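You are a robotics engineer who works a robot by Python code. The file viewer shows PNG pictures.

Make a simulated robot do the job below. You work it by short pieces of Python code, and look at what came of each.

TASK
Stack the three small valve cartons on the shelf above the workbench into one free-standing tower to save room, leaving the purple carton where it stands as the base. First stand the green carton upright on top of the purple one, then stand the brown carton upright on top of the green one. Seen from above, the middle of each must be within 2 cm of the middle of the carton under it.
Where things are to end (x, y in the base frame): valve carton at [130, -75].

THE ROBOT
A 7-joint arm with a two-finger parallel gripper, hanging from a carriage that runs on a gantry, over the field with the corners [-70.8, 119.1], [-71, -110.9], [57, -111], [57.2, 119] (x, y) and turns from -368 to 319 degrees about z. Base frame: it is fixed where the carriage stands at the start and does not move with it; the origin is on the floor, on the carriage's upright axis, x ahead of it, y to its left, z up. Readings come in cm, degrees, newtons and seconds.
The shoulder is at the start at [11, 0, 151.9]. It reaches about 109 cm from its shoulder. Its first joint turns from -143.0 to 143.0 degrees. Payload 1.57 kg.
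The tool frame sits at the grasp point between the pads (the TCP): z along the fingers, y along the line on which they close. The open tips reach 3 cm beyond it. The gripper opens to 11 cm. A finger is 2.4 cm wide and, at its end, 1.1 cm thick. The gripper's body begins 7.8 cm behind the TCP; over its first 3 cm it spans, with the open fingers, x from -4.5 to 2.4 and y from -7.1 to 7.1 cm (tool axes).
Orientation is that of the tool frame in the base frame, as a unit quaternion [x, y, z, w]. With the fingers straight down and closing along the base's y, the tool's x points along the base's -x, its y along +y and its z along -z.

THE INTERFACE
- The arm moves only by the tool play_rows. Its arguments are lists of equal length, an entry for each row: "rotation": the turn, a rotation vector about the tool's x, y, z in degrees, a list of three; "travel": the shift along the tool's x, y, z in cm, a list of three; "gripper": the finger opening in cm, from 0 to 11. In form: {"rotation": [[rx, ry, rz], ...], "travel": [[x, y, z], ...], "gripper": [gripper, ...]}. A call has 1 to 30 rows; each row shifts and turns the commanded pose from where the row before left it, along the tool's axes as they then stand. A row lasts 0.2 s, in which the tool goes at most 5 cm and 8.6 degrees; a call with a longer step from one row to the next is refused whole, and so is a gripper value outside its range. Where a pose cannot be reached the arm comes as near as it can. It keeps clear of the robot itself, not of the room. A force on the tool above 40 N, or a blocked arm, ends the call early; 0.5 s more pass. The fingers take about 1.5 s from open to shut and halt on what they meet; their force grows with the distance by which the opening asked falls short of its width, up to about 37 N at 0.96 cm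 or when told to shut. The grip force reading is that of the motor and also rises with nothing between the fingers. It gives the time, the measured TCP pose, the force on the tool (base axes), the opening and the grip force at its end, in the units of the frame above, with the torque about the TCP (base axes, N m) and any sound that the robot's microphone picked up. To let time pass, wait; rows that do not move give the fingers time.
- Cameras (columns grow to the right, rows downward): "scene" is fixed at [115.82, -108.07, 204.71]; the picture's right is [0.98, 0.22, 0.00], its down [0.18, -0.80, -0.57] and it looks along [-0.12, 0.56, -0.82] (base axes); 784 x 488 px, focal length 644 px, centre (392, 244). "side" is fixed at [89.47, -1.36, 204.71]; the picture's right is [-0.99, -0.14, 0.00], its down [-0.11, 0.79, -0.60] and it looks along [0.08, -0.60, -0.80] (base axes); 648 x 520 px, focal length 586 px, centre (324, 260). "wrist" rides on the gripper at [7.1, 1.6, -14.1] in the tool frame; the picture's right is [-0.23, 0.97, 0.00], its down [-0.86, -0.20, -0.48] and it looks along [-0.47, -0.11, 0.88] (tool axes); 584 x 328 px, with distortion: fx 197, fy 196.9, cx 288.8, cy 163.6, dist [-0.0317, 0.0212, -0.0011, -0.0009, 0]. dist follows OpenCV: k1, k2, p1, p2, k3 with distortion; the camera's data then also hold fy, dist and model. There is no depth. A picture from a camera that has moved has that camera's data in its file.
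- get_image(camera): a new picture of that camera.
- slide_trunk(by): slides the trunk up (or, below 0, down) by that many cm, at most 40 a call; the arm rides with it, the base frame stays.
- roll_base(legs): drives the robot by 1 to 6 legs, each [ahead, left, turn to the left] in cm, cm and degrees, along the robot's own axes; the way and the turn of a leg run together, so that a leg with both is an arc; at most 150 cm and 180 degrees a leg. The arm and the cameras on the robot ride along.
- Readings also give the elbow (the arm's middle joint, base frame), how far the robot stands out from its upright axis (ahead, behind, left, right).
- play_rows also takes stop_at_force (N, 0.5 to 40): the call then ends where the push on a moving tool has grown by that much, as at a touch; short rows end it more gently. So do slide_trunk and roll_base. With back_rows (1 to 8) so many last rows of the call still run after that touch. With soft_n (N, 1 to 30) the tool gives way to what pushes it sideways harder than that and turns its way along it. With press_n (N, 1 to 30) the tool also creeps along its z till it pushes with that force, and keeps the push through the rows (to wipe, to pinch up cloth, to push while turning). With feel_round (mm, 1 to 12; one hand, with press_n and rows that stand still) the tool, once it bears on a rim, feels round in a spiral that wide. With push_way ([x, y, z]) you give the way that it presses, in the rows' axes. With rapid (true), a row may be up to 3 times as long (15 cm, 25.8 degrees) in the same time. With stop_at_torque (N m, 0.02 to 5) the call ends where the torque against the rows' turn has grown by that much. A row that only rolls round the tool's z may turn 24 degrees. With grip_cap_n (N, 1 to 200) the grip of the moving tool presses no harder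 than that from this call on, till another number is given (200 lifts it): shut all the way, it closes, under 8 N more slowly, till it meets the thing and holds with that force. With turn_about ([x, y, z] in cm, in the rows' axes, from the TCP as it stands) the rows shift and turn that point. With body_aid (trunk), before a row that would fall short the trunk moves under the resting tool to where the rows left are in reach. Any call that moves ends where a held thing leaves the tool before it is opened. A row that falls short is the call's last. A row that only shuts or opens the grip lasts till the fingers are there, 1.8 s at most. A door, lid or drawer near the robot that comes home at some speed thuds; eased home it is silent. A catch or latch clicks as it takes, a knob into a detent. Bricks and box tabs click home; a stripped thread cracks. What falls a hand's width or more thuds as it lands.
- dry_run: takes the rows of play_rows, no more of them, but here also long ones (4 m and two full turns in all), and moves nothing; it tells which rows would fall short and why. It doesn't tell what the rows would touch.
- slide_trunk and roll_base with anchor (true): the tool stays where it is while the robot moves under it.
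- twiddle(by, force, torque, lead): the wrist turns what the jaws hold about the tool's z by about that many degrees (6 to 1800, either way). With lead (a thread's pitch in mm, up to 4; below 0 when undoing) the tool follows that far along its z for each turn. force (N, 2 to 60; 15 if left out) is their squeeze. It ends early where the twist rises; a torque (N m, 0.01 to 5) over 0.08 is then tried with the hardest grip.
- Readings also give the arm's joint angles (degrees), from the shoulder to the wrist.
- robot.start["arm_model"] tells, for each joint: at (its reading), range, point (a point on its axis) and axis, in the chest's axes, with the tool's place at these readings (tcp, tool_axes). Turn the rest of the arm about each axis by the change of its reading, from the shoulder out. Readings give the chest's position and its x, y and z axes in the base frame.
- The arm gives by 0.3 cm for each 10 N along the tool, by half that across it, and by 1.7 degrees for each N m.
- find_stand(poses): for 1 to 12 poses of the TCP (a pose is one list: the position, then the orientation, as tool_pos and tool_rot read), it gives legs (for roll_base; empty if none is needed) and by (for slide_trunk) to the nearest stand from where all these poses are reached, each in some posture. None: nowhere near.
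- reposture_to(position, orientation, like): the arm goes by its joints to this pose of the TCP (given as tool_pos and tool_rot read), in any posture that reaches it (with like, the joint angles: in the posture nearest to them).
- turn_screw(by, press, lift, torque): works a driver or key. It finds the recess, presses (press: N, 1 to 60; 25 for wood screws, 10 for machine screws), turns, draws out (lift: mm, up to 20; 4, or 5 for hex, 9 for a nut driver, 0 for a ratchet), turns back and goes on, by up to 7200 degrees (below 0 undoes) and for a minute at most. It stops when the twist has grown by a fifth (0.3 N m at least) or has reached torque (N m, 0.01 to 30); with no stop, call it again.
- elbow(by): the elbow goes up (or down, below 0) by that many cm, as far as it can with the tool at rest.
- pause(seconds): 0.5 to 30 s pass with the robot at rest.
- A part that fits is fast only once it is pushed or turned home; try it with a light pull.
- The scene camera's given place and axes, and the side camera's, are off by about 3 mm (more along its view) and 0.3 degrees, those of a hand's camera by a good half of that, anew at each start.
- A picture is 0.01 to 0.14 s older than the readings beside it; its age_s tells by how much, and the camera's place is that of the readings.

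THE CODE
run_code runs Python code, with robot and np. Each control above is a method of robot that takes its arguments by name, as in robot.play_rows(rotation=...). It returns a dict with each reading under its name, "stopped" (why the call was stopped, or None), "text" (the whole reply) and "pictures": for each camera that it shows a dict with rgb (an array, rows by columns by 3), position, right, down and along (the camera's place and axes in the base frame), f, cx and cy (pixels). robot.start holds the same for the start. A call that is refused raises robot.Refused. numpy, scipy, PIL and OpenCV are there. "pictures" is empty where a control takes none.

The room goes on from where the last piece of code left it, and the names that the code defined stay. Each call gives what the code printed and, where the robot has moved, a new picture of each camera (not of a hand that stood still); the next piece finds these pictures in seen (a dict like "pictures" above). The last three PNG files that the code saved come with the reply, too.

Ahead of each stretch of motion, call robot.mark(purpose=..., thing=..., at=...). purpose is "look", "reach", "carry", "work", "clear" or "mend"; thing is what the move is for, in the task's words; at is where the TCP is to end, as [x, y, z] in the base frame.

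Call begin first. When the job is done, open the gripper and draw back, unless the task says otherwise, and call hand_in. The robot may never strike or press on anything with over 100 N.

Request:
begin()

```text
The code runs in /workdir/runs/start0.
t: 0.0
tool_pos: [51.86, -40.12, 100.05]
tool_rot: [0.0, 1.0, 0.0, -0.001]
force: [0.3, 0.3, 0.2]
wrist_torque: [0.0, 0.02, -0.02]
gripper_width: 11.02
gripper_force: 0.1
joint angles: [4.0, 14.9, 34.7, 14.7, 49.0, -39.3, -37.4]
elbow: [34.87, -27.02, 123.86]
trunk travel left (down, up): [-53.2, 6.3]
robot x, y, heading: [0.03, 0.14, -0.1]
stands out: [58.6, 14.0, 10.0, 47.3]
chest position: [0.13, 0.06, 143.38]
chest axes: [[1.0, 0.0, 0.0], [0.0, 1.0, 0.0], [0.0, 0.0, 1.0]]
at 0 s; pictures: scene, wrist, side
```

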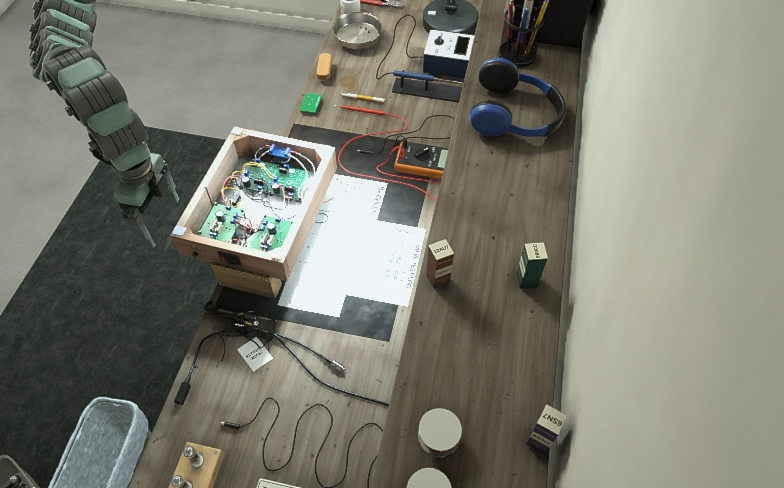

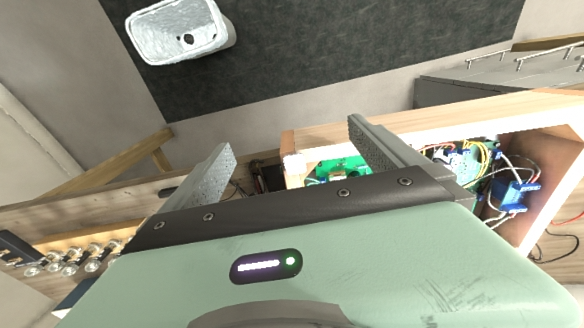

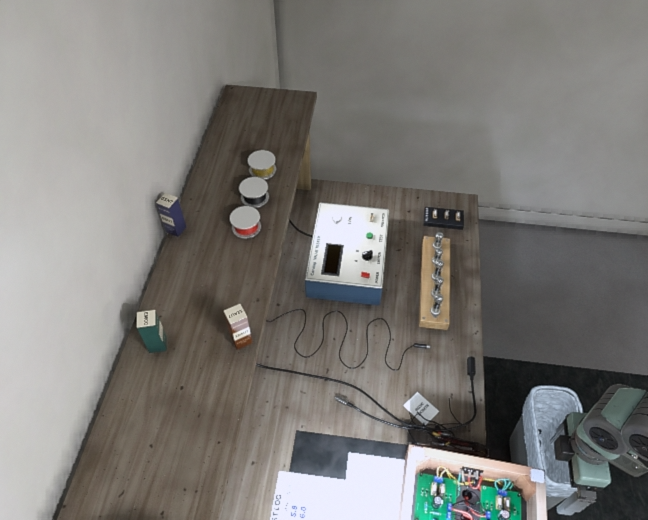

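```python
from PIL import Image
import cv2, json
S=robot.start
print({k:v for k,v in S.items() if k not in('pictures','text')})
for k,p in S['pictures'].items():
    print(k,{a:b for a,b in p.items() if a!='rgb'})
def crop(p,box,sc,name):
    im=Image.fromarray(np.asarray(p['rgb']).astype('uint8')).crop(box)
    im=im.resize((im.width*sc,im.height*sc),Image.BICUBIC); im.save(name); return im
P0=S['pictures']
def multi(items,sc,name):
    ims=[]
    for p,box in items:
        im=Image.fromarray(np.asarray(p['rgb']).astype('uint8')).crop(box)
        ims.append(im.resize((im.width*sc,im.height*sc),Image.BICUBIC))
    W=sum(i.width for i in ims);H=max(i.height for i in ims)
    o=Image.new('RGB',(W,H));x=0
    for i in ims:o.paste(i,(x,0));x+=i.width
    o.save(name)
multi([(P0['scene'],(520,395,580,465)),(P0['side'],(140,180,200,250))],12,'purple.png')
multi([(P0['scene'],(505,230,565,300)),(P0['side'],(120,295,180,365))],12,'green.png')
multi([(P0['scene'],(410,230,470,300)),(P0['side'],(210,292,270,362))],12,'brown.png')
```

```text
{'stopped': None, 't': 0.0, 'tool_pos': [51.86, -40.12, 100.05], 'tool_rot': [0.0, 1.0, 0.0, -0.001], 'force': [0.3, 0.3, 0.2], 'wrist_torque': [0.0, 0.02, -0.02], 'gripper_width': 11.02, 'gripper_force': 0.1, 'joint angles': [4.0, 14.9, 34.7, 14.7, 49.0, -39.3, -37.4], 'elbow': [34.87, -27.02, 123.86], 'trunk travel left (down, up)': [-53.2, 6.3], 'robot x, y, heading': [0.03, 0.14, -0.1], 'stands out': [58.6, 14.0, 10.0, 47.3], 'chest position': [0.13, 0.06, 143.38], 'chest axes': [[1.0, 0.0, 0.0], [0.0, 1.0, 0.0], [0.0, 0.0, 1.0]], 'arm_model': {'at': [4.05, 14.86, 34.65, 14.69, 49.0, -39.34, -37.37], 'range': [[-141.0, 141.0], [-24.0, 37.0], [-36.0, 36.0], [-17.0, 37.0], [-164.0, 164.0], [-39.0, 39.0], [-172.0, 172.0]], 'point': [[11.0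, 0.0, 8.5], [15.89, -0.35, -11.95], [23.94, -4.63, -20.41], [34.81, -27.13, -19.66], [39.38, -30.62, -16.6], [51.88, -40.17, -20.15], [51.88, -40.17, -26.15]], 'axis': [[0.0, 0.0, -1.0], [-0.2116, -2.9925, 0.0], [-1.4213, 0.1005, -1.4035], [-2.7192, -1.2245, 2.6659], [0.7017, -0.5358, 0.4696], [-1.8209, -2.3842, 0.0006], [-0.0004, 0.0, -1.0]], 'slides': [False, False, False, False, False, False, False], 'tcp': [51.87, -40.17, -43.45], 'tool_axes': [[-1.0, 0.0001, 0.0004], [0.0001, 1.0, 0.0], [-0.0004, 0.0, -1.0]]}}
scene {'position': array([ 115.82, -108.07,  204.71]), 'right': array([0.9762, 0.2168, 0.    ]), 'down': array([ 0.1782, -0.8023, -0.5697]), 'along': array([-0.1235,  0.5561, -0.8219]), 'f': 644.2, 'cx': 392.0, 'cy': 244.0, 'age_s': 0.072}
wrist {'position': array([ 44.82, -38.39, 114.09]), 'right': array([2.269e-01, 9.739e-01, 5.000e-04]), 'down': array([ 0.8551, -0.1994,  0.4787]), 'along': array([ 0.4663, -0.1082, -0.878 ]), 'f': 197.0, 'cx': 288.8, 'cy': 163.6, 'fy': 196.9, 'dist': array([-0.0317,  0.0212, -0.0011, -0.0009,  0.    ]), 'model': 'radial', 'age_s': 0.047}
side {'position': array([ 89.47,  -1.36, 204.71]), 'right': array([-0.9907, -0.136 ,  0.    ]), 'down': array([-0.1083,  0.789 , -0.6047]), 'along': array([ 0.0823, -0.5991, -0.7964]), 'f': 585.7, 'cx': 324.0, 'cy': 260.0, 'age_s': 0.059}
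at 0 s; pictures: purple.png, green.png, brown.png
```

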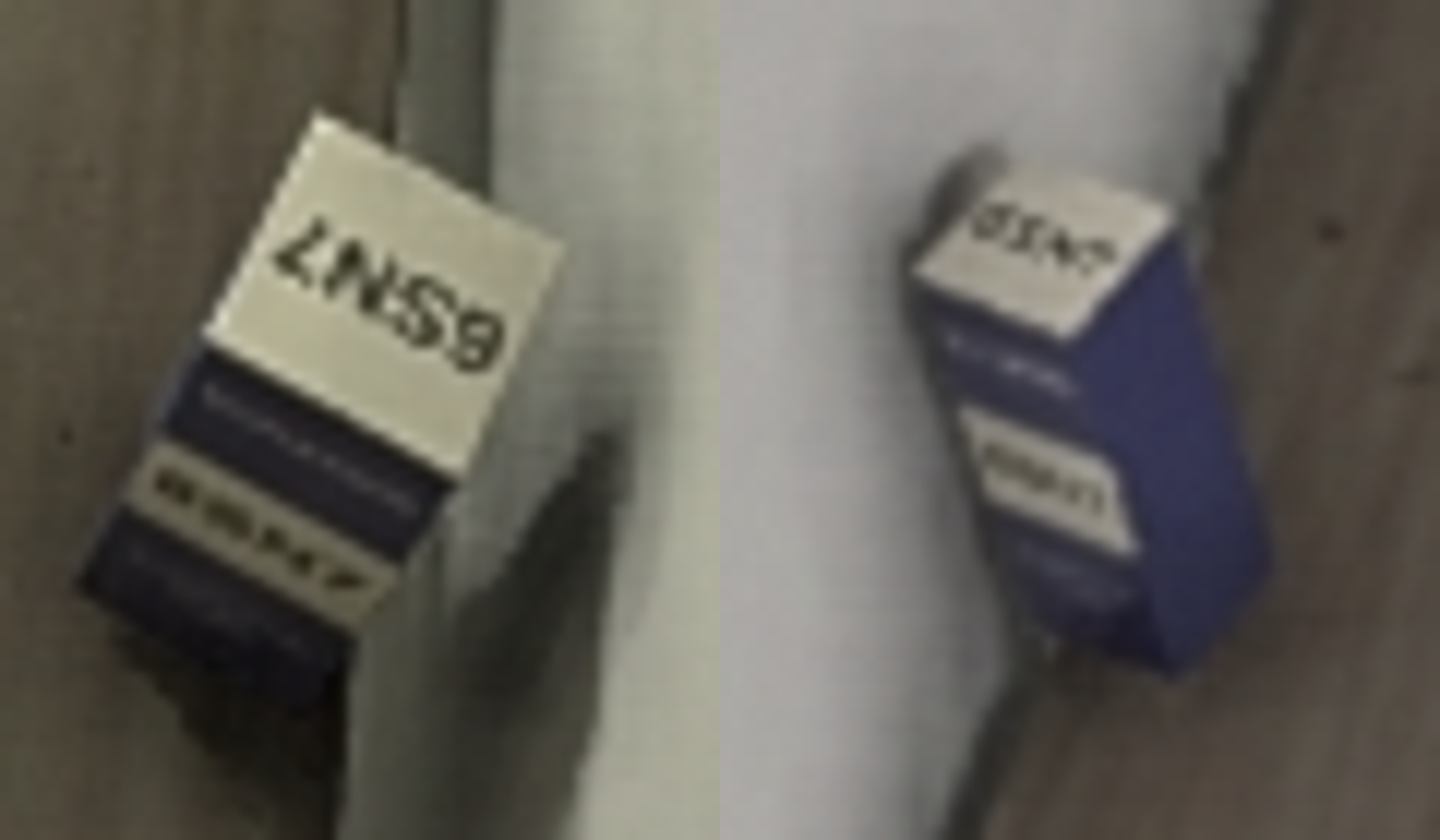

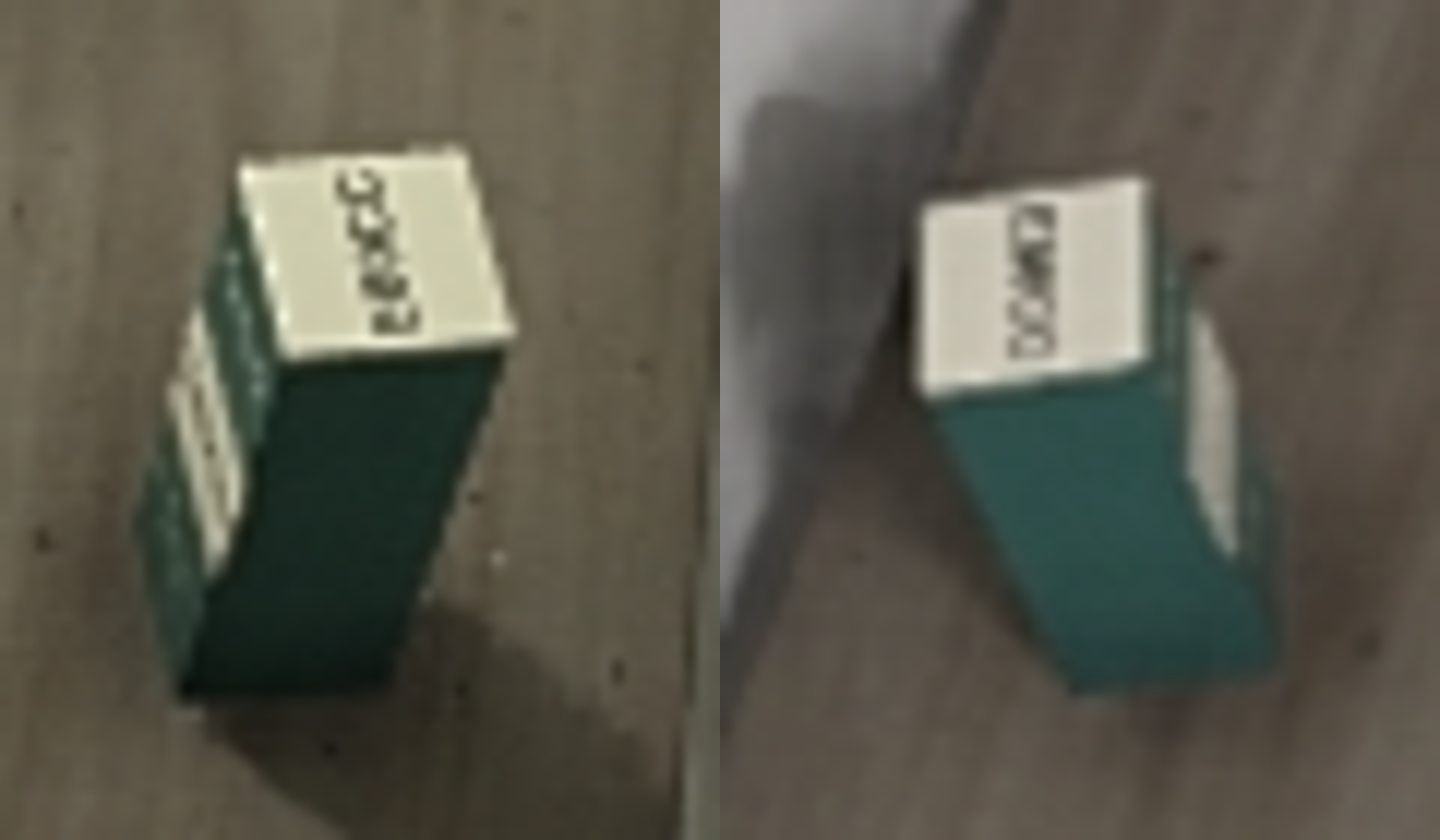

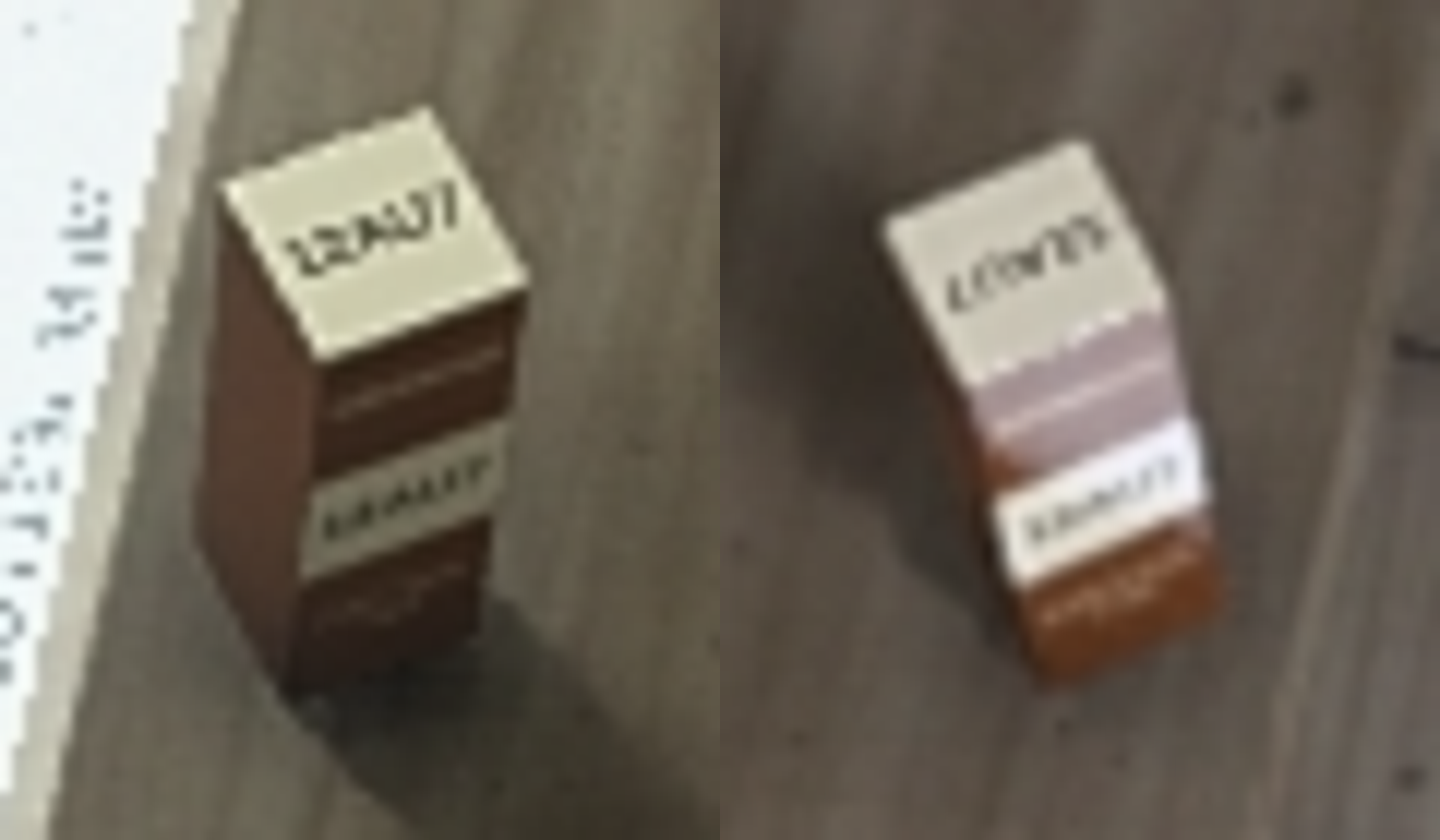

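```python
from scipy.optimize import least_squares
from scipy.spatial.transform import Rotation as Rot, Slerp
np.set_printoptions(precision=2,suppress=True,linewidth=150)
def ray(p,uv):
    if 'dist' in p:
        K=np.array([[p['f'],0,p['cx']],[0,p['fy'],p['cy']],[0,0,1]])
        x,y=cv2.undistortPoints(np.array([[uv]],float),K,np.array(p['dist']))[0,0]
    else: x,y=(uv[0]-p['cx'])/p['f'],(uv[1]-p['cy'])/p['f']
    d=x*np.array(p['right'])+y*np.array(p['down'])+np.array(p['along']); return np.array(p['position']),d/np.linalg.norm(d)
def proj(p,X):
    X=np.atleast_2d(X)-np.array(p['position']);M=np.array([p['right'],p['down'],p['along']]);c=X@M.T
    if 'dist' in p:
        K=np.array([[p['f'],0,p['cx']],[0,p['fy'],p['cy']],[0,0,1]])
        return cv2.projectPoints(c.astype(float),np.zeros(3),np.zeros(3),K,np.array(p['dist']))[0][:,0]
    return np.c_[p['cx']+p['f']*c[:,0]/c[:,2],p['cy']+p['f']*c[:,1]/c[:,2]]
def tri(obs):
    A=np.zeros((3,3));b=np.zeros(3);rs=[ray(p,uv) for p,uv in obs]
    for o,d in rs:
        M=np.eye(3)-np.outer(d,d);A+=M;b+=M@o
    X=np.linalg.solve(A,b);return X,max(np.linalg.norm(np.cross(X-o,d)) for o,d in rs)
def onz(p,uv,z):
    o,d=ray(p,uv);return o+d*(z-o[2])/d[2]
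sc,sd=P0['scene'],P0['side']
D={'purple':((520,395),(140,180),[(318,110),(567,243),(460,480),(203,338)],[(1063,338),(912,272),(1020,148),(1175,208)],{3:(75,588),2:(312,718)},{0:(1178,682),3:(1275,565)}),
'green':((505,230),(120,295),[(238,163),(465,148),(517,335),(283,360)],[(1148,358),(922,398),(920,205),(1146,178)],{3:(180,702),2:(388,688),0:(135,520)},{0:(1280,662),1:(1072,695)}),
'brown':((410,230),(210,292),[(220,185),(425,105),(530,280),(320,362)],[(1167,300),(970,392),(882,222),(1080,138)],{0:(195,535),3:(285,700),2:(478,630)},{0:(1228,605),1:(1042,692)})}
OBS={}
for n,(o1,o2,a,b,ba,bb) in D.items():
    f1=lambda u:np.array(o1)+np.array(u)/12;f2=lambda u:np.array(o2)+(np.array(u)-[720,0])/12
    print(n);T=[]
    for u,v in zip(a,b):
        X,e=tri([(sc,f1(u)),(sd,f2(v))]);print(X,round(e,2));T.append(X)
    T=np.array(T);print('c',T.mean(0),[round(np.linalg.norm(T[i]-T[i-1]),2) for i in range(4)])
    OBS[n]=[('scene',i,1,f1(u)) for i,u in enumerate(a)]+[('side',i,1,f2(u)) for i,u in enumerate(b)]+[('scene',i,0,f1(u)) for i,u in ba.items()]+[('side',i,0,f2(u)) for i,u in bb.items()]
SG=[(-1,1),(1,1),(1,-1),(-1,-1)]
def corner(q,i,t):
    x,y,z0,yaw,w,d,h=q;c,s=np.cos(np.radians(yaw)),np.sin(np.radians(yaw));a,b=SG[i][0]*w/2,SG[i][1]*d/2
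    return np.array([x+c*a-s*b,y+s*a+c*b,z0+h*t])
BOX={}
for n in D:
    r=least_squares(lambda q:np.concatenate([proj(P0[c],corner(q,i,t))[0]-u for c,i,t,u in OBS[n]]),[120,-60,110,0,3,3,8])
    BOX[n]=r.x;print(n,r.x,np.abs(r.fun).max())
```

```text
purple
[129.33 -72.59 121.1 ] 0.07
[132.13 -73.57 121.18] 0.06
[131.2  -76.49 121.16] 0.09
[128.31 -75.52 121.18] 0.08
c [130.24 -74.54 121.16] [np.float64(3.1), np.float64(2.97), np.float64(3.06), np.float64(3.05)]
green
[123.73 -47.02 121.32] 0.03
[126.64 -46.04 121.21] 0.04
[127.57 -48.96 121.36] 0.08
[124.66 -49.9  121.21] 0.07
c [125.65 -47.98 121.27] [np.float64(3.03), np.float64(3.07), np.float64(3.06), np.float64(3.06)]
brown
[109.03 -50.6  121.27] 0.11
[111.41 -48.77 121.28] 0.09
[113.24 -51.26 121.35] 0.1
[110.81 -53.05 121.27] 0.12
c [111.12 -50.92 121.29] [np.float64(3.03), np.float64(3.01), np.float64(3.09), np.float64(3.02)]
purple [130.23 -74.54 112.39 -18.49   3.02   3.06   8.75] 0.6167041761507335
green [125.65 -47.99 112.57  17.68   3.04   3.02   8.71] 0.703109926640451
brown [111.11 -50.92 112.64  35.87   3.01   3.     8.66] 0.8525497422292858
at 0 s; pictures: none, as the robot has not moved
```

```python
crop(sc,(370,230,610,488),5,'a.png');crop(sd,(90,60,340,380),4,'b.png')
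crop(sc,(0,0,260,280),4,'c.png')
for uv in [(586,20),(575,150),(562,300),(553,400),(548,480)]:print('back',onz(sc,uv,112.5))
for uv in [(225,86),(190,165),(150,275),(100,405),(60,510)]:print('back',onz(sd,uv,112.5))
for uv in [(316,92),(296,190),(258,360)]:print('front',onz(sd,uv,112.5))
print(tri([(sc,(440,428)),(sd,(245,217))]))
```

```text
back [131.86  25.02 112.5 ]
back [131.77 -16.36 112.5 ]
back [131.65 -50.55 112.5 ]
back [131.54 -68.11 112.5 ]
back [131.76 -79.91 112.5 ]
back [ 131.62 -122.54  112.5 ]
back [132.59 -93.26 112.5 ]
back [131.93 -62.52 112.5 ]
back [131.81 -35.64 112.5 ]
back [131.67 -18.94 112.5 ]
front [ 108.25 -123.26  112.5 ]
front [107.63 -88.83 112.5 ]
front [107.45 -47.39 112.5 ]
(array([115.91, -77.01, 115.65]), np.float64(0.0777846501223507))
at 0 s; pictures: a.png, b.png, c.png
```

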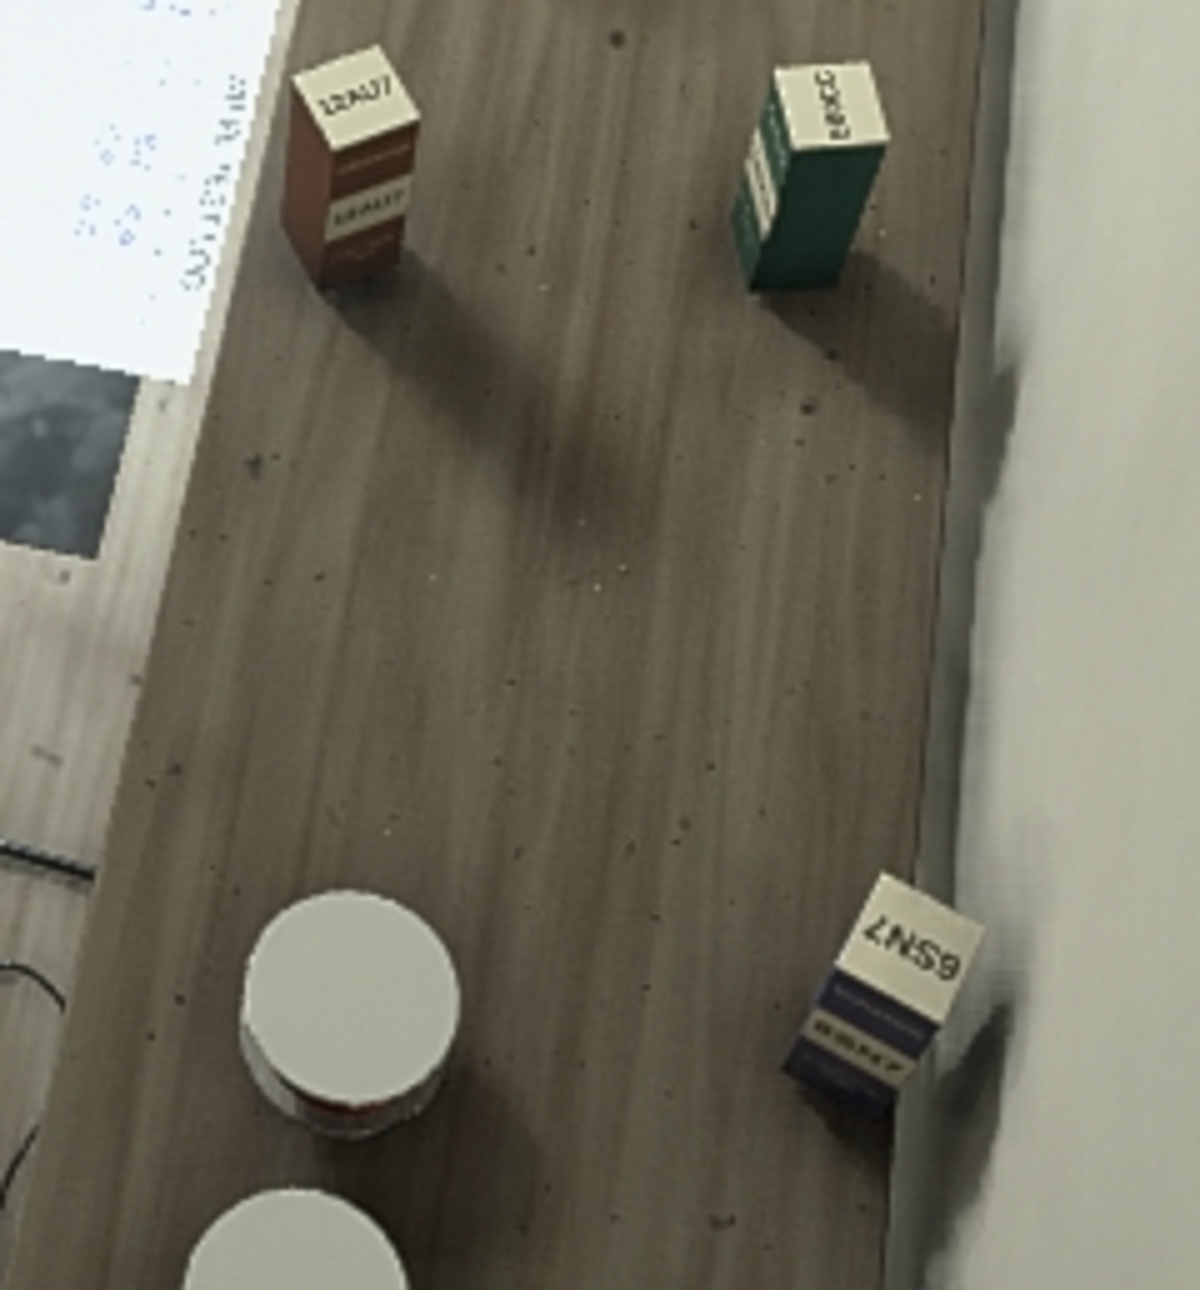

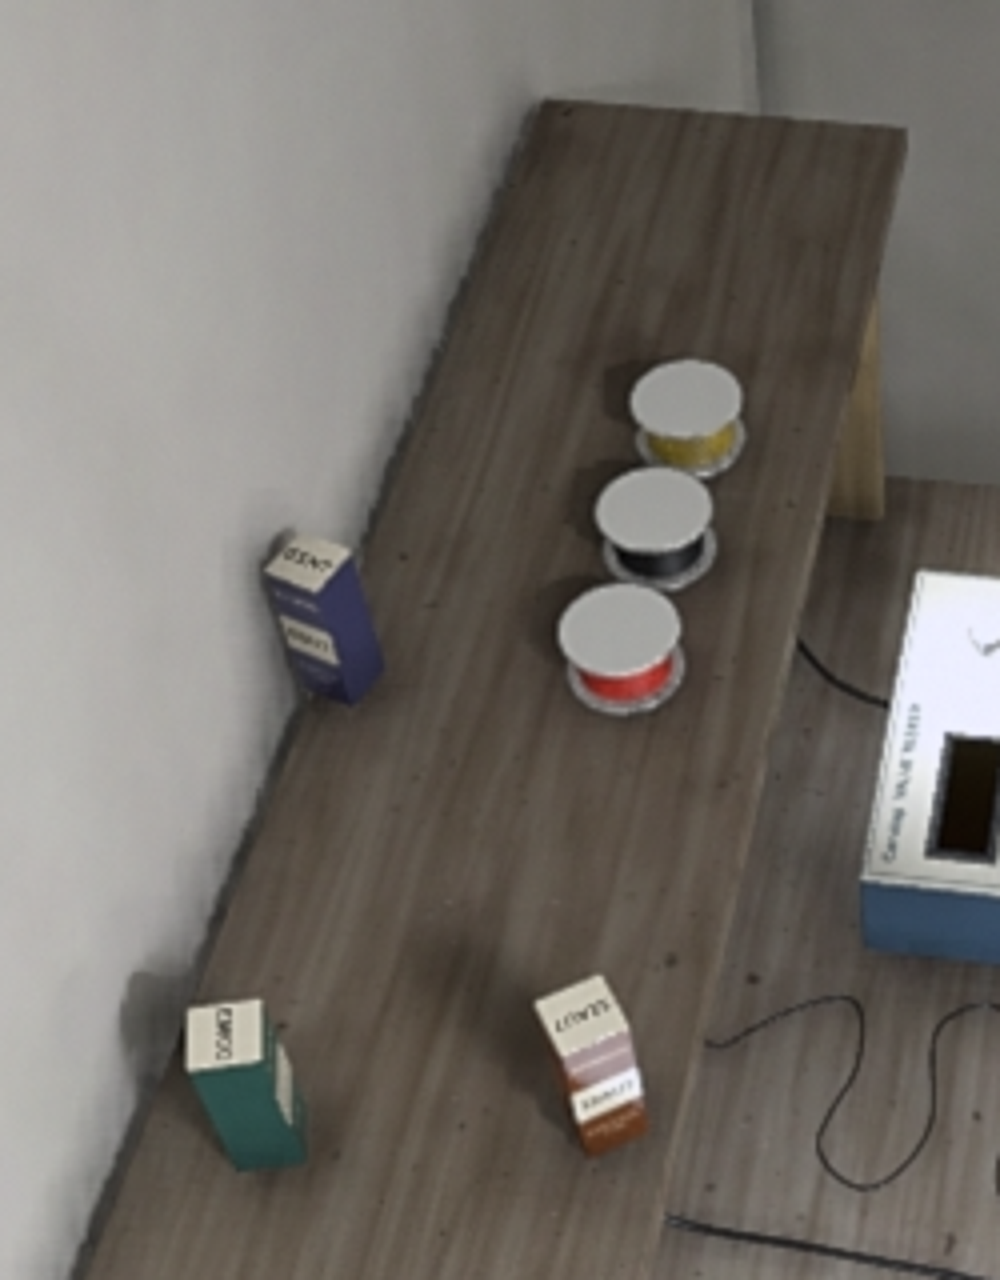

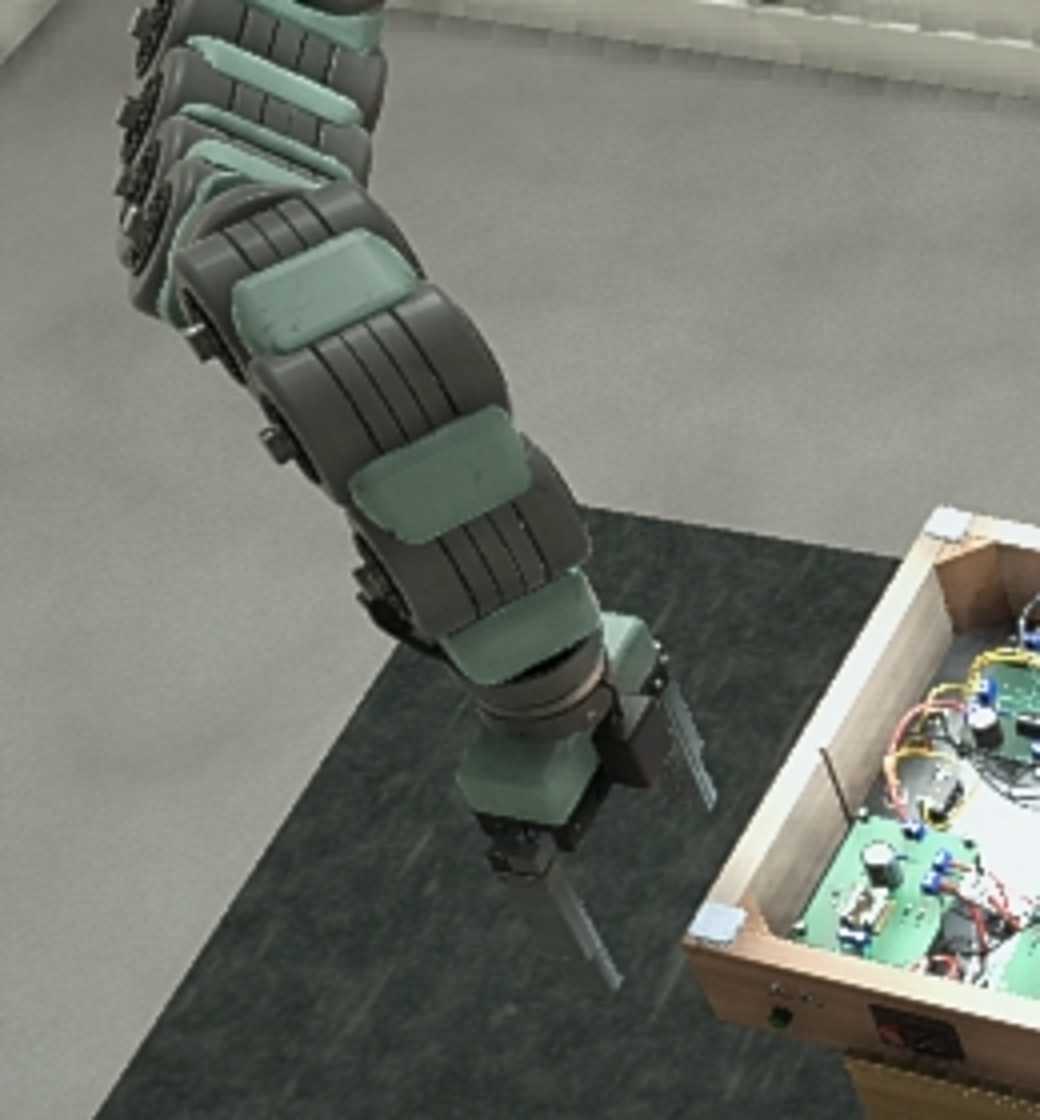

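```python
print('wall from shadows',tri([(sc,(570.8,430.4)),(sd,(162,192))]),tri([(sc,(573,303)),(sd,(123.3,303.3))]))
print('band',onz(sc,(370+985/5,230+480/5),112.5),onz(sc,(370+957/5,230+850/5),112.5))
print('shadow tip',onz(sc,(490,333),112.5),onz(sc,(560,310),112.5))
print('amp corner',tri([(sc,(179,231)),(sd,(537,476))]))
def Rz(a):return Rot.from_euler('z',a,degrees=True).as_matrix()
def Rv(ax,a):return Rot.from_rotvec(np.array(ax,float)*np.radians(a)).as_matrix()
def fk(q,chest=(0,0,0),hd=0):
    s=6.515;R=Rz(hd);p=np.array(chest,float)+R@[11,0,8.5];pts=[p.copy()]
    seq=[((0,0,-1),0,8.49)]+[((0,-1,0),1,s)]*3+[((-1,0,0),2,s)]*2+[((0,-1,0),3,s)]*4+[((0,0,-1),4,5.9)]+[((0,-1,0),5,s)]*2+[((0,-1,0),5,6.0),((0,0,-1),6,17.3)]
    for ax,i,L in seq:
        R=R@Rv(ax,q[i]);p=p+R@[0,0,-L];pts.append(p.copy())
    return p,R@np.diag([-1,1,-1]),np.array(pts)
print(fk(S['arm_model']['at']))
def ori(yaw,pitch):
    # fingers point along heading yaw, pitch degrees below level; camera underneath
    return Rz(yaw)@Rv((0,-1,0),90-pitch)@np.diag([-1.,1,-1])
def quat(R):return Rot.from_matrix(R).as_quat().tolist()
def gp(xy,z,R,d=1.5):return np.array([xy[0],xy[1],z])-d*R[:,2]
poses=[]
for xy,z,yaw,pt in [(BOX['green'],118.8,17.7,55),(BOX['purple'],127.5,0,55),(BOX['brown'],118.8,35.9,45),(BOX['purple'],138.5,0,45)]:
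    R=ori(yaw,pt);poses.append(gp(xy,z,R).tolist()+quat(R))
print(np.array(poses))
print(robot.find_stand(poses=poses))
```

```text
wall from shadows (array([132.09, -75.94, 121.79]), np.float64(0.46089275782895306)) (array([132.77, -53.18, 116.51]), np.float64(0.08672016932216993))
band [132.77 -55.2  112.5 ] [132.76 -67.84 112.5 ]
shadow tip [120.9 -59.1 112.5] [131.46 -52.51 112.5 ]
amp corner (array([ 54.92, -40.05,  94.6 ]), np.float64(0.2038422237197517))
(array([ 51.87, -40.17, -43.44]), array([[-1.,  0., -0.],
       [ 0.,  1.,  0.],
       [ 0.,  0., -1.]]), array([[ 11.  ,   0.  ,   8.5 ],
       [ 11.  ,   0.  ,   0.01],
       [ 12.67,  -0.12,  -6.29],
       [ 15.89,  -0.35, -11.95],
       [ 20.45,  -0.67, -16.59],
       [ 23.94,  -4.63, -20.4 ],
       [ 25.12, -10.82, -22.04],
       [ 27.44, -16.9 , -22.47],
       [ 30.74, -22.45, -21.66],
       [ 34.81, -27.13, -19.65],
       [ 39.38, -30.62, -16.59],
       [ 43.52, -33.79, -13.82],
       [ 48.6 , -37.67, -15.1 ],
       [ 51.88, -40.17, -20.14],
       [ 51.88, -40.17, -26.14],
       [ 51.87, -40.17, -43.44]]))
[[124.83 -48.25 120.03  -0.15   0.94   0.05   0.3 ]
 [129.37 -74.54 128.73   0.     0.95   0.     0.3 ]
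 [110.25 -51.54 119.86  -0.28   0.88   0.12   0.36]
 [129.17 -74.54 139.56   0.     0.92   0.     0.38]]
{'stopped': None, 'text': 'legs: [[52.5, -30.0, 0.0]]\nby: 0.0', 'legs': [[52.5, -30.0, 0.0]], 'by': 0.0, 'pictures': {}}
at 0 s; pictures: scene, wrist, side
```

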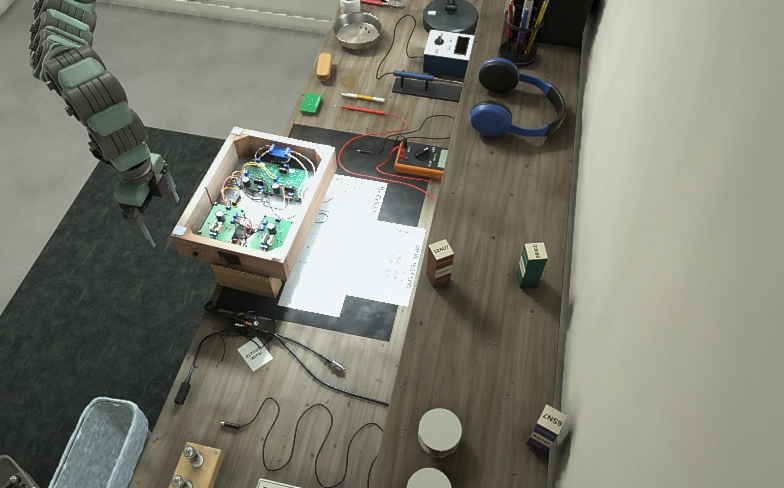

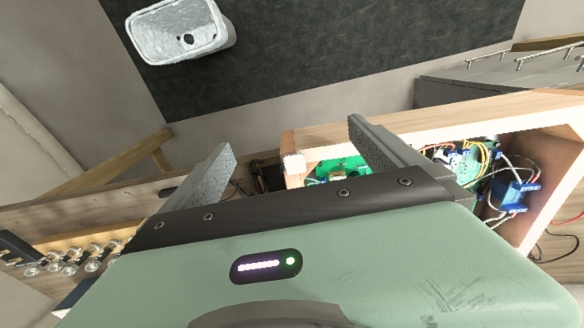

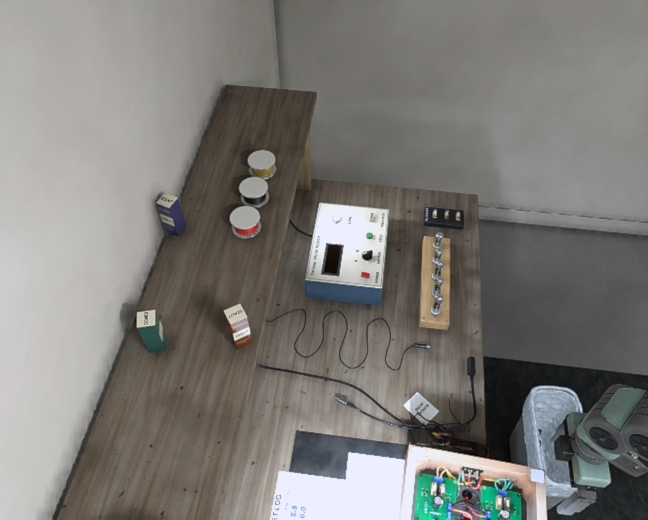

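```python
RNG=np.array(S['arm_model']['range']);MID=RNG.mean(1);HALF=(RNG[:,1]-RNG[:,0])/2
def _r(ax,a):
    c,s=np.cos(np.radians(a)),np.sin(np.radians(a))
    if ax==2:return np.array([[c,s,0],[-s,c,0],[0,0,1]])
    if ax==1:return np.array([[c,0,-s],[0,1,0],[s,0,c]])
    return np.array([[1,0,0],[0,c,s],[0,-s,c]])
SEQ=[(0,8.49)]+[(1,6.515)]*3+[(2,6.515)]*2+[(3,6.515)]*4+[(4,5.9)]+[(5,6.515)]*2+[(5,6.0),(6,17.3)]
def fk(q,chest=(0,0,0)):
    Rs=[_r(a,x) for a,x in zip((2,1,0,1,2,1,2),q)];R=np.eye(3);p=np.array(chest,float)+[11,0,8.5];pts=[p]
    for i,L in SEQ:R=R@Rs[i];p=p-L*R[:,2];pts.append(p)
    return p,R*np.array([-1,1,-1]),np.array(pts)
def ik(p,R,chest,q0):
    def f(q):
        a,b,_=fk(q,chest);return np.r_[a-p,30*(b-R).ravel(),0.3*((q-MID)/HALF)**3]
    r=least_squares(f,np.clip(q0,RNG[:,0]+.1,RNG[:,1]-.1),bounds=(RNG[:,0],RNG[:,1]),max_nfev=60);return r.x,np.linalg.norm(r.fun[:12])
print(fk(S['arm_model']['at'])[0])
K=[(gp(xy,z,ori(yaw,pt),1.8),ori(yaw,pt)) for xy,z,yaw,pt in [(BOX['green'],118.3,17.7,55),(BOX['purple'],129,0,55),(BOX['brown'],118.3,35.9,45),(BOX['purple'],138,0,45)]]
for bx in (44,50,55):
  for by in (-32,-45,-58):
    out=[ik(p,R,(bx,by,143.4),[10,22,10,14,0,-30,0]) for p,R in K]
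    print(bx,by,[ (round(float(np.max(np.abs(q-MID)/HALF)),2),round(float(e),1)) for q,e in out])
```

```text
[ 51.87 -40.17 -43.44]
44 -32 [(0.93, 0.0), (0.98, 3.2), (0.92, 0.0), (1.0, 1.9)]
44 -45 [(0.94, 0.0), (0.82, 0.0), (0.86, 0.0), (0.83, 0.0)]
44 -58 [(0.94, 0.0), (0.92, 0.0), (0.85, 0.0), (0.94, 0.0)]
50 -32 [(0.96, 0.0), (0.88, 0.0), (0.91, 0.0), (0.88, 0.0)]
50 -45 [(0.96, 0.0), (0.96, 0.0), (0.86, 0.0), (0.98, 0.0)]
50 -58 [(0.97, 0.0), (1.0, 0.0), (0.99, 0.0), (1.0, 0.0)]
55 -32 [(0.96, 0.0), (0.93, 0.0), (0.9, 0.0), (0.87, 0.0)]
55 -45 [(0.96, 0.0), (1.0, 0.0), (0.96, 0.0), (1.0, 0.0)]
55 -58 [(0.98, 0.0), (1.0, 1.3), (1.0, 3.6), (1.0, 0.8)]
at 0 s; pictures: none, as the robot has not moved
```

```python
for pg,pb in ((55,40),(52,35)):
 K=[(gp(xy,z,ori(yaw,pt),1.8),ori(yaw,pt)) for xy,z,yaw,pt in [(BOX['green'],118.3,17.7,pg),(BOX['purple'],129,0,pg),(BOX['brown'],118.3,35.9,pb),(BOX['purple'],138,0,pb)]]
 for bx,by in ((44,-45),(42,-50),(38,-52),(38,-60),(34,-60),(34,-68)):
    out=[ik(p,R,(bx,by,143.4),[10,22,10,14,0,-30,0]) for p,R in K]
    print(pg,pb,bx,by)
    for q,e in out:print('   ',q.round(0),round(e,1))
```

```text
55 40 44 -45
    [-12.  19.  24.  21.  51. -37.  -7.] 0.0
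    [ 43.  32. -11.   9.  14. -32. -16.] 0.0
    [ 23.  13.  24.  30.  92. -32. -12.] 0.0
    [ 13.  29.  14.  14.  31. -34. -21.] 0.0
55 40 42 -50
    [-18.  20.  24.  20.  44. -36.  -7.] 0.0
    [ 40.  31. -11.   9.  11. -32. -12.] 0.0
    [ 16.  13.  24.  31.  87. -31.  -6.] 0.0
    [  5.  29.  16.  15.  29. -33. -19.] 0.0
55 40 38 -52
    [-24.  23.  22.  16.  33. -34. -14.] 0.0
    [ 19.  35.   0.   2.  11. -27. -19.] 0.0
    [  8.  13.  24.  28.  80. -31.  -9.] 0.0
    [ 34.  31.  -8.  11.  14. -30. -11.] 0.0
55 40 38 -60
    [-32.  23.  22.  15.  28. -33.  -9.] 0.0
    [ 23.  31.  -6.   9.   6. -31.  -7.] 0.0
    [ -0.  13.  24.  30.  75. -31.   1.] 0.0
    [ -6.  30.  15.  14.  19. -32. -14.] 0.0
55 40 34 -60
    [-30.  27.  18.  10.  18. -30. -16.] 0.0
    [ 12.  36.   0.  -0.   7. -24. -12.] 1.3
    [ -5.  14.  23.  27.  69. -31.  -6.] 0.0
    [ 15.  32.  -1.  10.  10. -29.  -9.] 0.0
55 40 34 -68
    [-32.  28.  14.   9.  10. -28. -10.] 0.0
    [  5.  36.   0.   0.   3. -25.  -6.] 0.3
    [-15.  14.  23.  27.  62. -31.   1.] 0.0
    [ 13.  31.  -5.  12.   3. -30.  -2.] 0.0
52 35 44 -45
    [ -9.  18.  24.  22.  53. -35.  -6.] 0.0
    [  9.  30.  14.  11.  22. -33. -27.] 0.0
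    [ 26.  12.  23.  31.  92. -30. -14.] 0.0
    [ 12.  27.  16.  16.  38. -32. -19.] 0.0
52 35 42 -50
    [-16.  19.  23.  21.  47. -35.  -5.] 0.0
    [  2.  30.  15.  11.  20. -33. -24.] 0.0
    [ 19.  11.  23.  31.  87. -29.  -8.] 0.0
    [  5.  27.  17.  16.  35. -32. -16.] 0.0
52 35 38 -52
    [-21.  21.  21.  17.  36. -33. -12.] 0.0
    [ 22.  32.  -1.   7.  12. -29. -16.] 0.0
    [ 11.  12.  23.  29.  80. -29. -10.] 0.0
    [ 41.  29. -14.  13.  11. -29. -10.] 0.0
52 35 38 -60
    [-30.  22.  21.  17.  31. -33.  -7.] 0.0
    [ 31.  31. -12.  10.   4. -31.  -5.] 0.0
    [  3.  12.  23.  31.  73. -29.  -0.] 0.0
    [ -6.  27.  17.  16.  25. -31. -11.] 0.0
52 35 34 -60
    [-30.  25.  19.  12.  22. -30. -14.] 0.0
    [ 12.  36.   0.   0.   8. -24. -13.] 0.2
    [ -2.  13.  22.  28.  69. -29.  -7.] 0.0
    [ 24.  30.  -7.  12.   8. -28.  -7.] 0.0
52 35 34 -68
    [-35.  26.  16.  10.  14. -28. -10.] 0.0
    [  6.  33.  -0.   6.   4. -28.  -5.] 0.0
    [-12.  13.  22.  28.  61. -29.   1.] 0.0
    [ 23.  29. -13.  13.  -2. -29.   0.] 0.0
at 0 s; pictures: none, as the robot has not moved
```

```python
last=S
def cur():return np.array(last['tool_pos'],float),Rot.from_quat(last['tool_rot']).as_matrix()
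def torows(p,R,poses):
    ro,tr=[],[]
    for p2,R2 in poses:
        tr.append((R.T@(p2-p)).round(4).tolist());ro.append(np.degrees(Rot.from_matrix(R.T@R2).as_rotvec()).round(4).tolist());p,R=p2,R2
    return ro,tr
def bez(ctrl,R0,R1,n,rspan=(0,1)):
    from math import comb
    C=np.array(ctrl,float);k=len(C)-1;t=np.linspace(0,1,400)
    B=sum(comb(k,i)*((1-t)**(k-i)*t**i)[:,None]*C[i] for i in range(k+1))
    L=np.r_[0,np.cumsum(np.linalg.norm(np.diff(B,axis=0),axis=1))];L/=L[-1]
    sl=Slerp([0,1],Rot.from_matrix([R0,R1]));out=[]
    for i in range(1,n+1):
        u=i/n;s=u*u*(3-2*u)
        out.append((np.array([np.interp(s,L,B[:,j]) for j in range(3)]),sl(np.clip((s-rspan[0])/(rspan[1]-rspan[0]),0,1)).as_matrix()))
    return out
def show(r):
    global last
    last=r;print(r['text'])
def play(poses,g,**kw):
    ro,tr=torows(*cur(),poses);g=[g]*len(ro) if np.isscalar(g) else list(g)
    r=robot.play_rows(rotation=ro,travel=tr,gripper=[float(x) for x in g],**kw);show(r);return r
TH=33;CH=np.array([42.3,-59.0,0])
rel=lambda p,R:(Rz(-TH)@(p-CH),Rz(-TH)@R)
Rg=ori(17.7,54);G=gp(BOX['green'],118.3,Rg,1.8)
Rp=ori(0,54);Pp=gp(BOX['purple'],127,Rp,1.8)
Rb=ori(35.9,42);Bp=gp(BOX['brown'],118.3,Rb,1.8)
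Rq=ori(0,42);Q=gp(BOX['purple'],135.7,Rq,1.8)
up=np.array([0,0,1.])
A,RA=rel(G-14*Rg[:,2],Rg);print(A)
p,R=cur()
first=lambda n:bez([p,p+up*14+[1,0,0],A],R,RA,n)
route=first(8)+[rel(*x) for x in [(G,Rg),(G+up*8,Rg),(Pp+up*2.5,Rp),(Pp,Rp),(Pp+[-8,0,4],Rp),(Bp-8*Rb[:,2],Rb),(Bp,Rb),(Bp+up*12,Rb),(Q+up*2.5,Rq),(Q,Rq),(Q+[-12,0,3],Rq)]]
ro,tr=torows(p,R,route)
print(robot.dry_run(rotation=ro,travel=tr,gripper=[6.5]*len(ro))['text'])
```

```text
[ 66.94 -33.71 131.08]
would fall short: row 2, 3, 4, 5, 6, 7, 8 (row 2: joint 3, 6 at its end (1 is at the shoulder); short by 4.2 cm and 4.0 degrees; another posture of the arm reaches the last pose; with body_aid the robot looks for a place from which the rows are in reach)
at 0 s; pictures: scene, wrist, side
```

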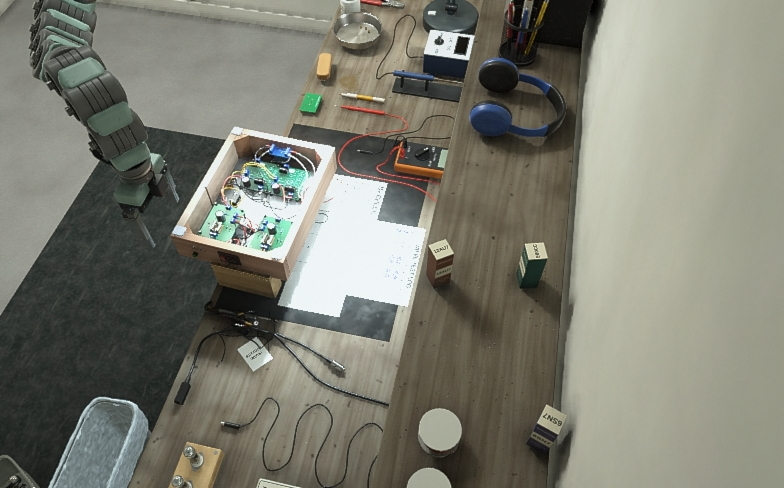

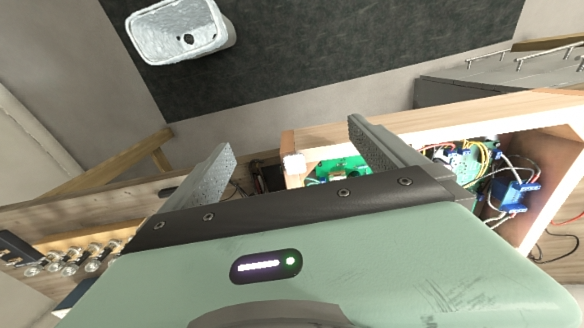

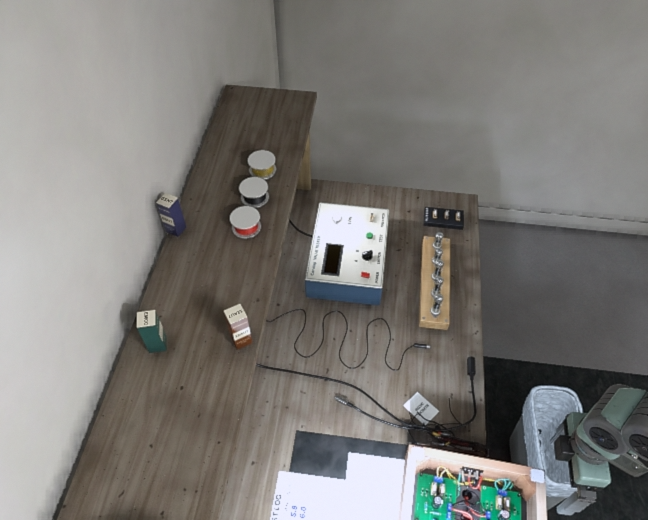

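```python
C0=np.array([0,0.05,143.49]);q0=np.array(S['arm_model']['at'])
Rg=ori(17.7,52);G=gp(BOX['green'],118.4,Rg,1.8);Rp=ori(0,52);Pp=gp(BOX['purple'],127.1,Rp,1.8)
Rb=ori(35.9,38);Bp=gp(BOX['brown'],118.3,Rb,1.8);Rq=ori(0,38);Q=gp(BOX['purple'],135.7,Rq,1.8)
print('camera at green grasp',G+Rg@[7.1,1.6,-14.1])
for CH in ([42.3,-59,0],[38,-62,0],[36,-66,0],[34,-70,0]):
    CH=np.array(CH,float);print(CH);q=q0
    for x in [(G-11*Rg[:,2],Rg),(G,Rg),(G+up*8,Rg),(Pp+up*2.5,Rp),(Pp+[-8,0,4],Rp),(Bp-7*Rb[:,2],Rb),(Bp,Rb),(Bp+up*8,Rb),(Q+up*2.5,Rq),(Q+[-10,0,1],Rq)]:
        q,e=ik(*rel(*x),C0,q);print('   ',q.round(0),round(e,1))
```

```text
camera at green grasp [110.51 -51.14 126.56]
[ 42.3 -59.    0. ]
    [ 16.  21.  29.  24.  60. -39.   5.] 0.0
    [ 13.  20.  23.  20.  42. -34.  -6.] 0.0
    [  9.  23.  24.  19.  39. -37.  -8.] 0.0
    [ 35.  30.  13.  11.  17. -33. -21.] 0.0
    [ 29.  26.  24.  18.  37. -39. -14.] 0.0
    [ 56.  14.  24.  32.  95. -31.  -0.] 0.0
    [ 45.  12.  24.  31.  83. -30.  -5.] 0.0
    [ 45.  16.  25.  30.  89. -33.   1.] 0.0
    [ 34.  29.  16.  15.  28. -33. -17.] 0.0
    [ 41.  23.  24.  23.  55. -37.  -0.] 0.0
[ 38. -62.   0.]
    [ 10.  23.  25.  21.  44. -38.  -3.] 0.0
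    [  7.  23.  21.  15.  30. -32. -13.] 0.0
    [  3.  27.  22.  14.  25. -34. -16.] 0.0
    [ 49.  33.   0.   5.  10. -28. -14.] 0.0
    [ 83.  29. -23.  13.   1. -34.  -5.] 0.0
    [ 56.  12. -36.  31. -36. -39. -64.] 6.4
    [ 60.  11. -36.  30. -31. -39. -62.] 0.5
    [ 65.  15. -36.  27. -26. -39. -51.] 3.6
    [ 61.  30.  -7.  12.  11. -30.  -9.] 0.0
    [ 79.  24. -24.  21.  -9. -37. -13.] 0.0
[ 36. -66.   0.]
    [  3.  24.  24.  19.  35. -37.  -6.] 0.0
    [  3.  25.  19.  12.  22. -30. -14.] 0.0
    [  3.  29.  18.  11.  16. -32. -16.] 0.0
    [ 45.  36.   0.   0.   8. -24. -13.] 0.1
    [ 77.  29. -22.  13.  -0. -34.  -2.] 0.0
    [ 53.  12. -36.  31. -37. -39. -61.] 3.8
    [ 53.  12. -27.  29. -15. -39. -48.] 0.0
    [ 60.  15. -36.  27. -29. -39. -48.] 1.1
    [ 50.  31.  -2.  11.  10. -29.  -8.] 0.0
    [ 74.  24. -23.  21. -12. -36. -10.] 0.0
[ 34. -70.   0.]
    [ -3.  26.  23.  16.  25. -35.  -9.] 0.0
    [  6.  27.  13.  10.  14. -28. -13.] 0.0
    [ 15.  30.   7.  10.   8. -30. -10.] 0.0
    [ 42.  36.   0.  -0.   6. -23.  -9.] 1.2
    [ 70.  30. -19.  12.  -1. -33.   1.] 0.0
    [ 51.  13. -36.  30. -37. -39. -57.] 1.2
    [ 47.  13. -20.  28.  -4. -37. -38.] 0.0
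    [ 53.  16. -30.  27. -20. -39. -40.] 0.0
    [ 43.  32.  -0.  10.   8. -27.  -7.] 0.0
    [ 69.  25. -23.  20. -13. -35.  -7.] 0.0
at 0 s; pictures: none, as the robot has not moved
```

```python
CH=np.array([41,-61,0.])
A,RA=rel(G-11*Rg[:,2],Rg);qA,e=ik(A,RA,C0,q0);print(A,qA,e)
def first(n):
    out=[]
    for i in range(1,n+1):
        u=i/n;s=u*u*(3-2*u);q=q0+(qA-q0)*s;q[5]+=0.8*np.sin(np.pi*s);a,b,_=fk(q,C0);out.append((a,b))
    return out
for a,b in first(10):print(a,b[:,2])
route=first(10)+[rel(*x) for x in [(G,Rg),(G+up*8,Rg),(Pp+up*2.5,Rp),(Pp,Rp),(Pp+[-8,0,2],ori(0,48)),(Bp-7*Rb[:,2],Rb),(Bp,Rb),(Bp+[2,0,8],Rb),(Q+up*2.5,Rq),(Q,Rq),(Q+[-10,0,2],Rq)]]
ro,tr=torows(*cur(),route)
print(robot.dry_run(rotation=ro,travel=tr,gripper=[6.5]*len(ro))['text'])
for z in (94.6,97,100):print('rod top',onz(sc,(205.5,187),z))
```

```text
[ 70.48 -33.11 128.49] [ 12.95  21.23  27.55  23.05  54.37 -39.     3.16] 0.006697773034420033
[ 52.71 -40.05 100.63] [ 0.02 -0.01 -1.  ]
[ 54.93 -39.85 102.32] [ 0.07 -0.03 -1.  ]
[ 58.03 -39.45 105.07] [ 0.15 -0.05 -0.99]
[ 61.41 -38.77 108.75] [ 0.24 -0.08 -0.97]
[ 64.53 -37.8  113.06] [ 0.34 -0.11 -0.93]
[ 67.01 -36.6  117.56] [ 0.42 -0.13 -0.9 ]
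[ 68.73 -35.34 121.77] [ 0.5  -0.14 -0.86]
[ 69.78 -34.21 125.25] [ 0.55 -0.15 -0.82]
[ 70.32 -33.42 127.61] [ 0.58 -0.16 -0.8 ]
[ 70.48 -33.12 128.48] [ 0.59 -0.16 -0.79]
every row is in reach
rod top [ 55.61 -27.53  94.6 ]
rod top [ 56.92 -29.28  97.  ]
rod top [ 58.56 -31.48 100.  ]
at 0 s; pictures: scene, wrist, side
```

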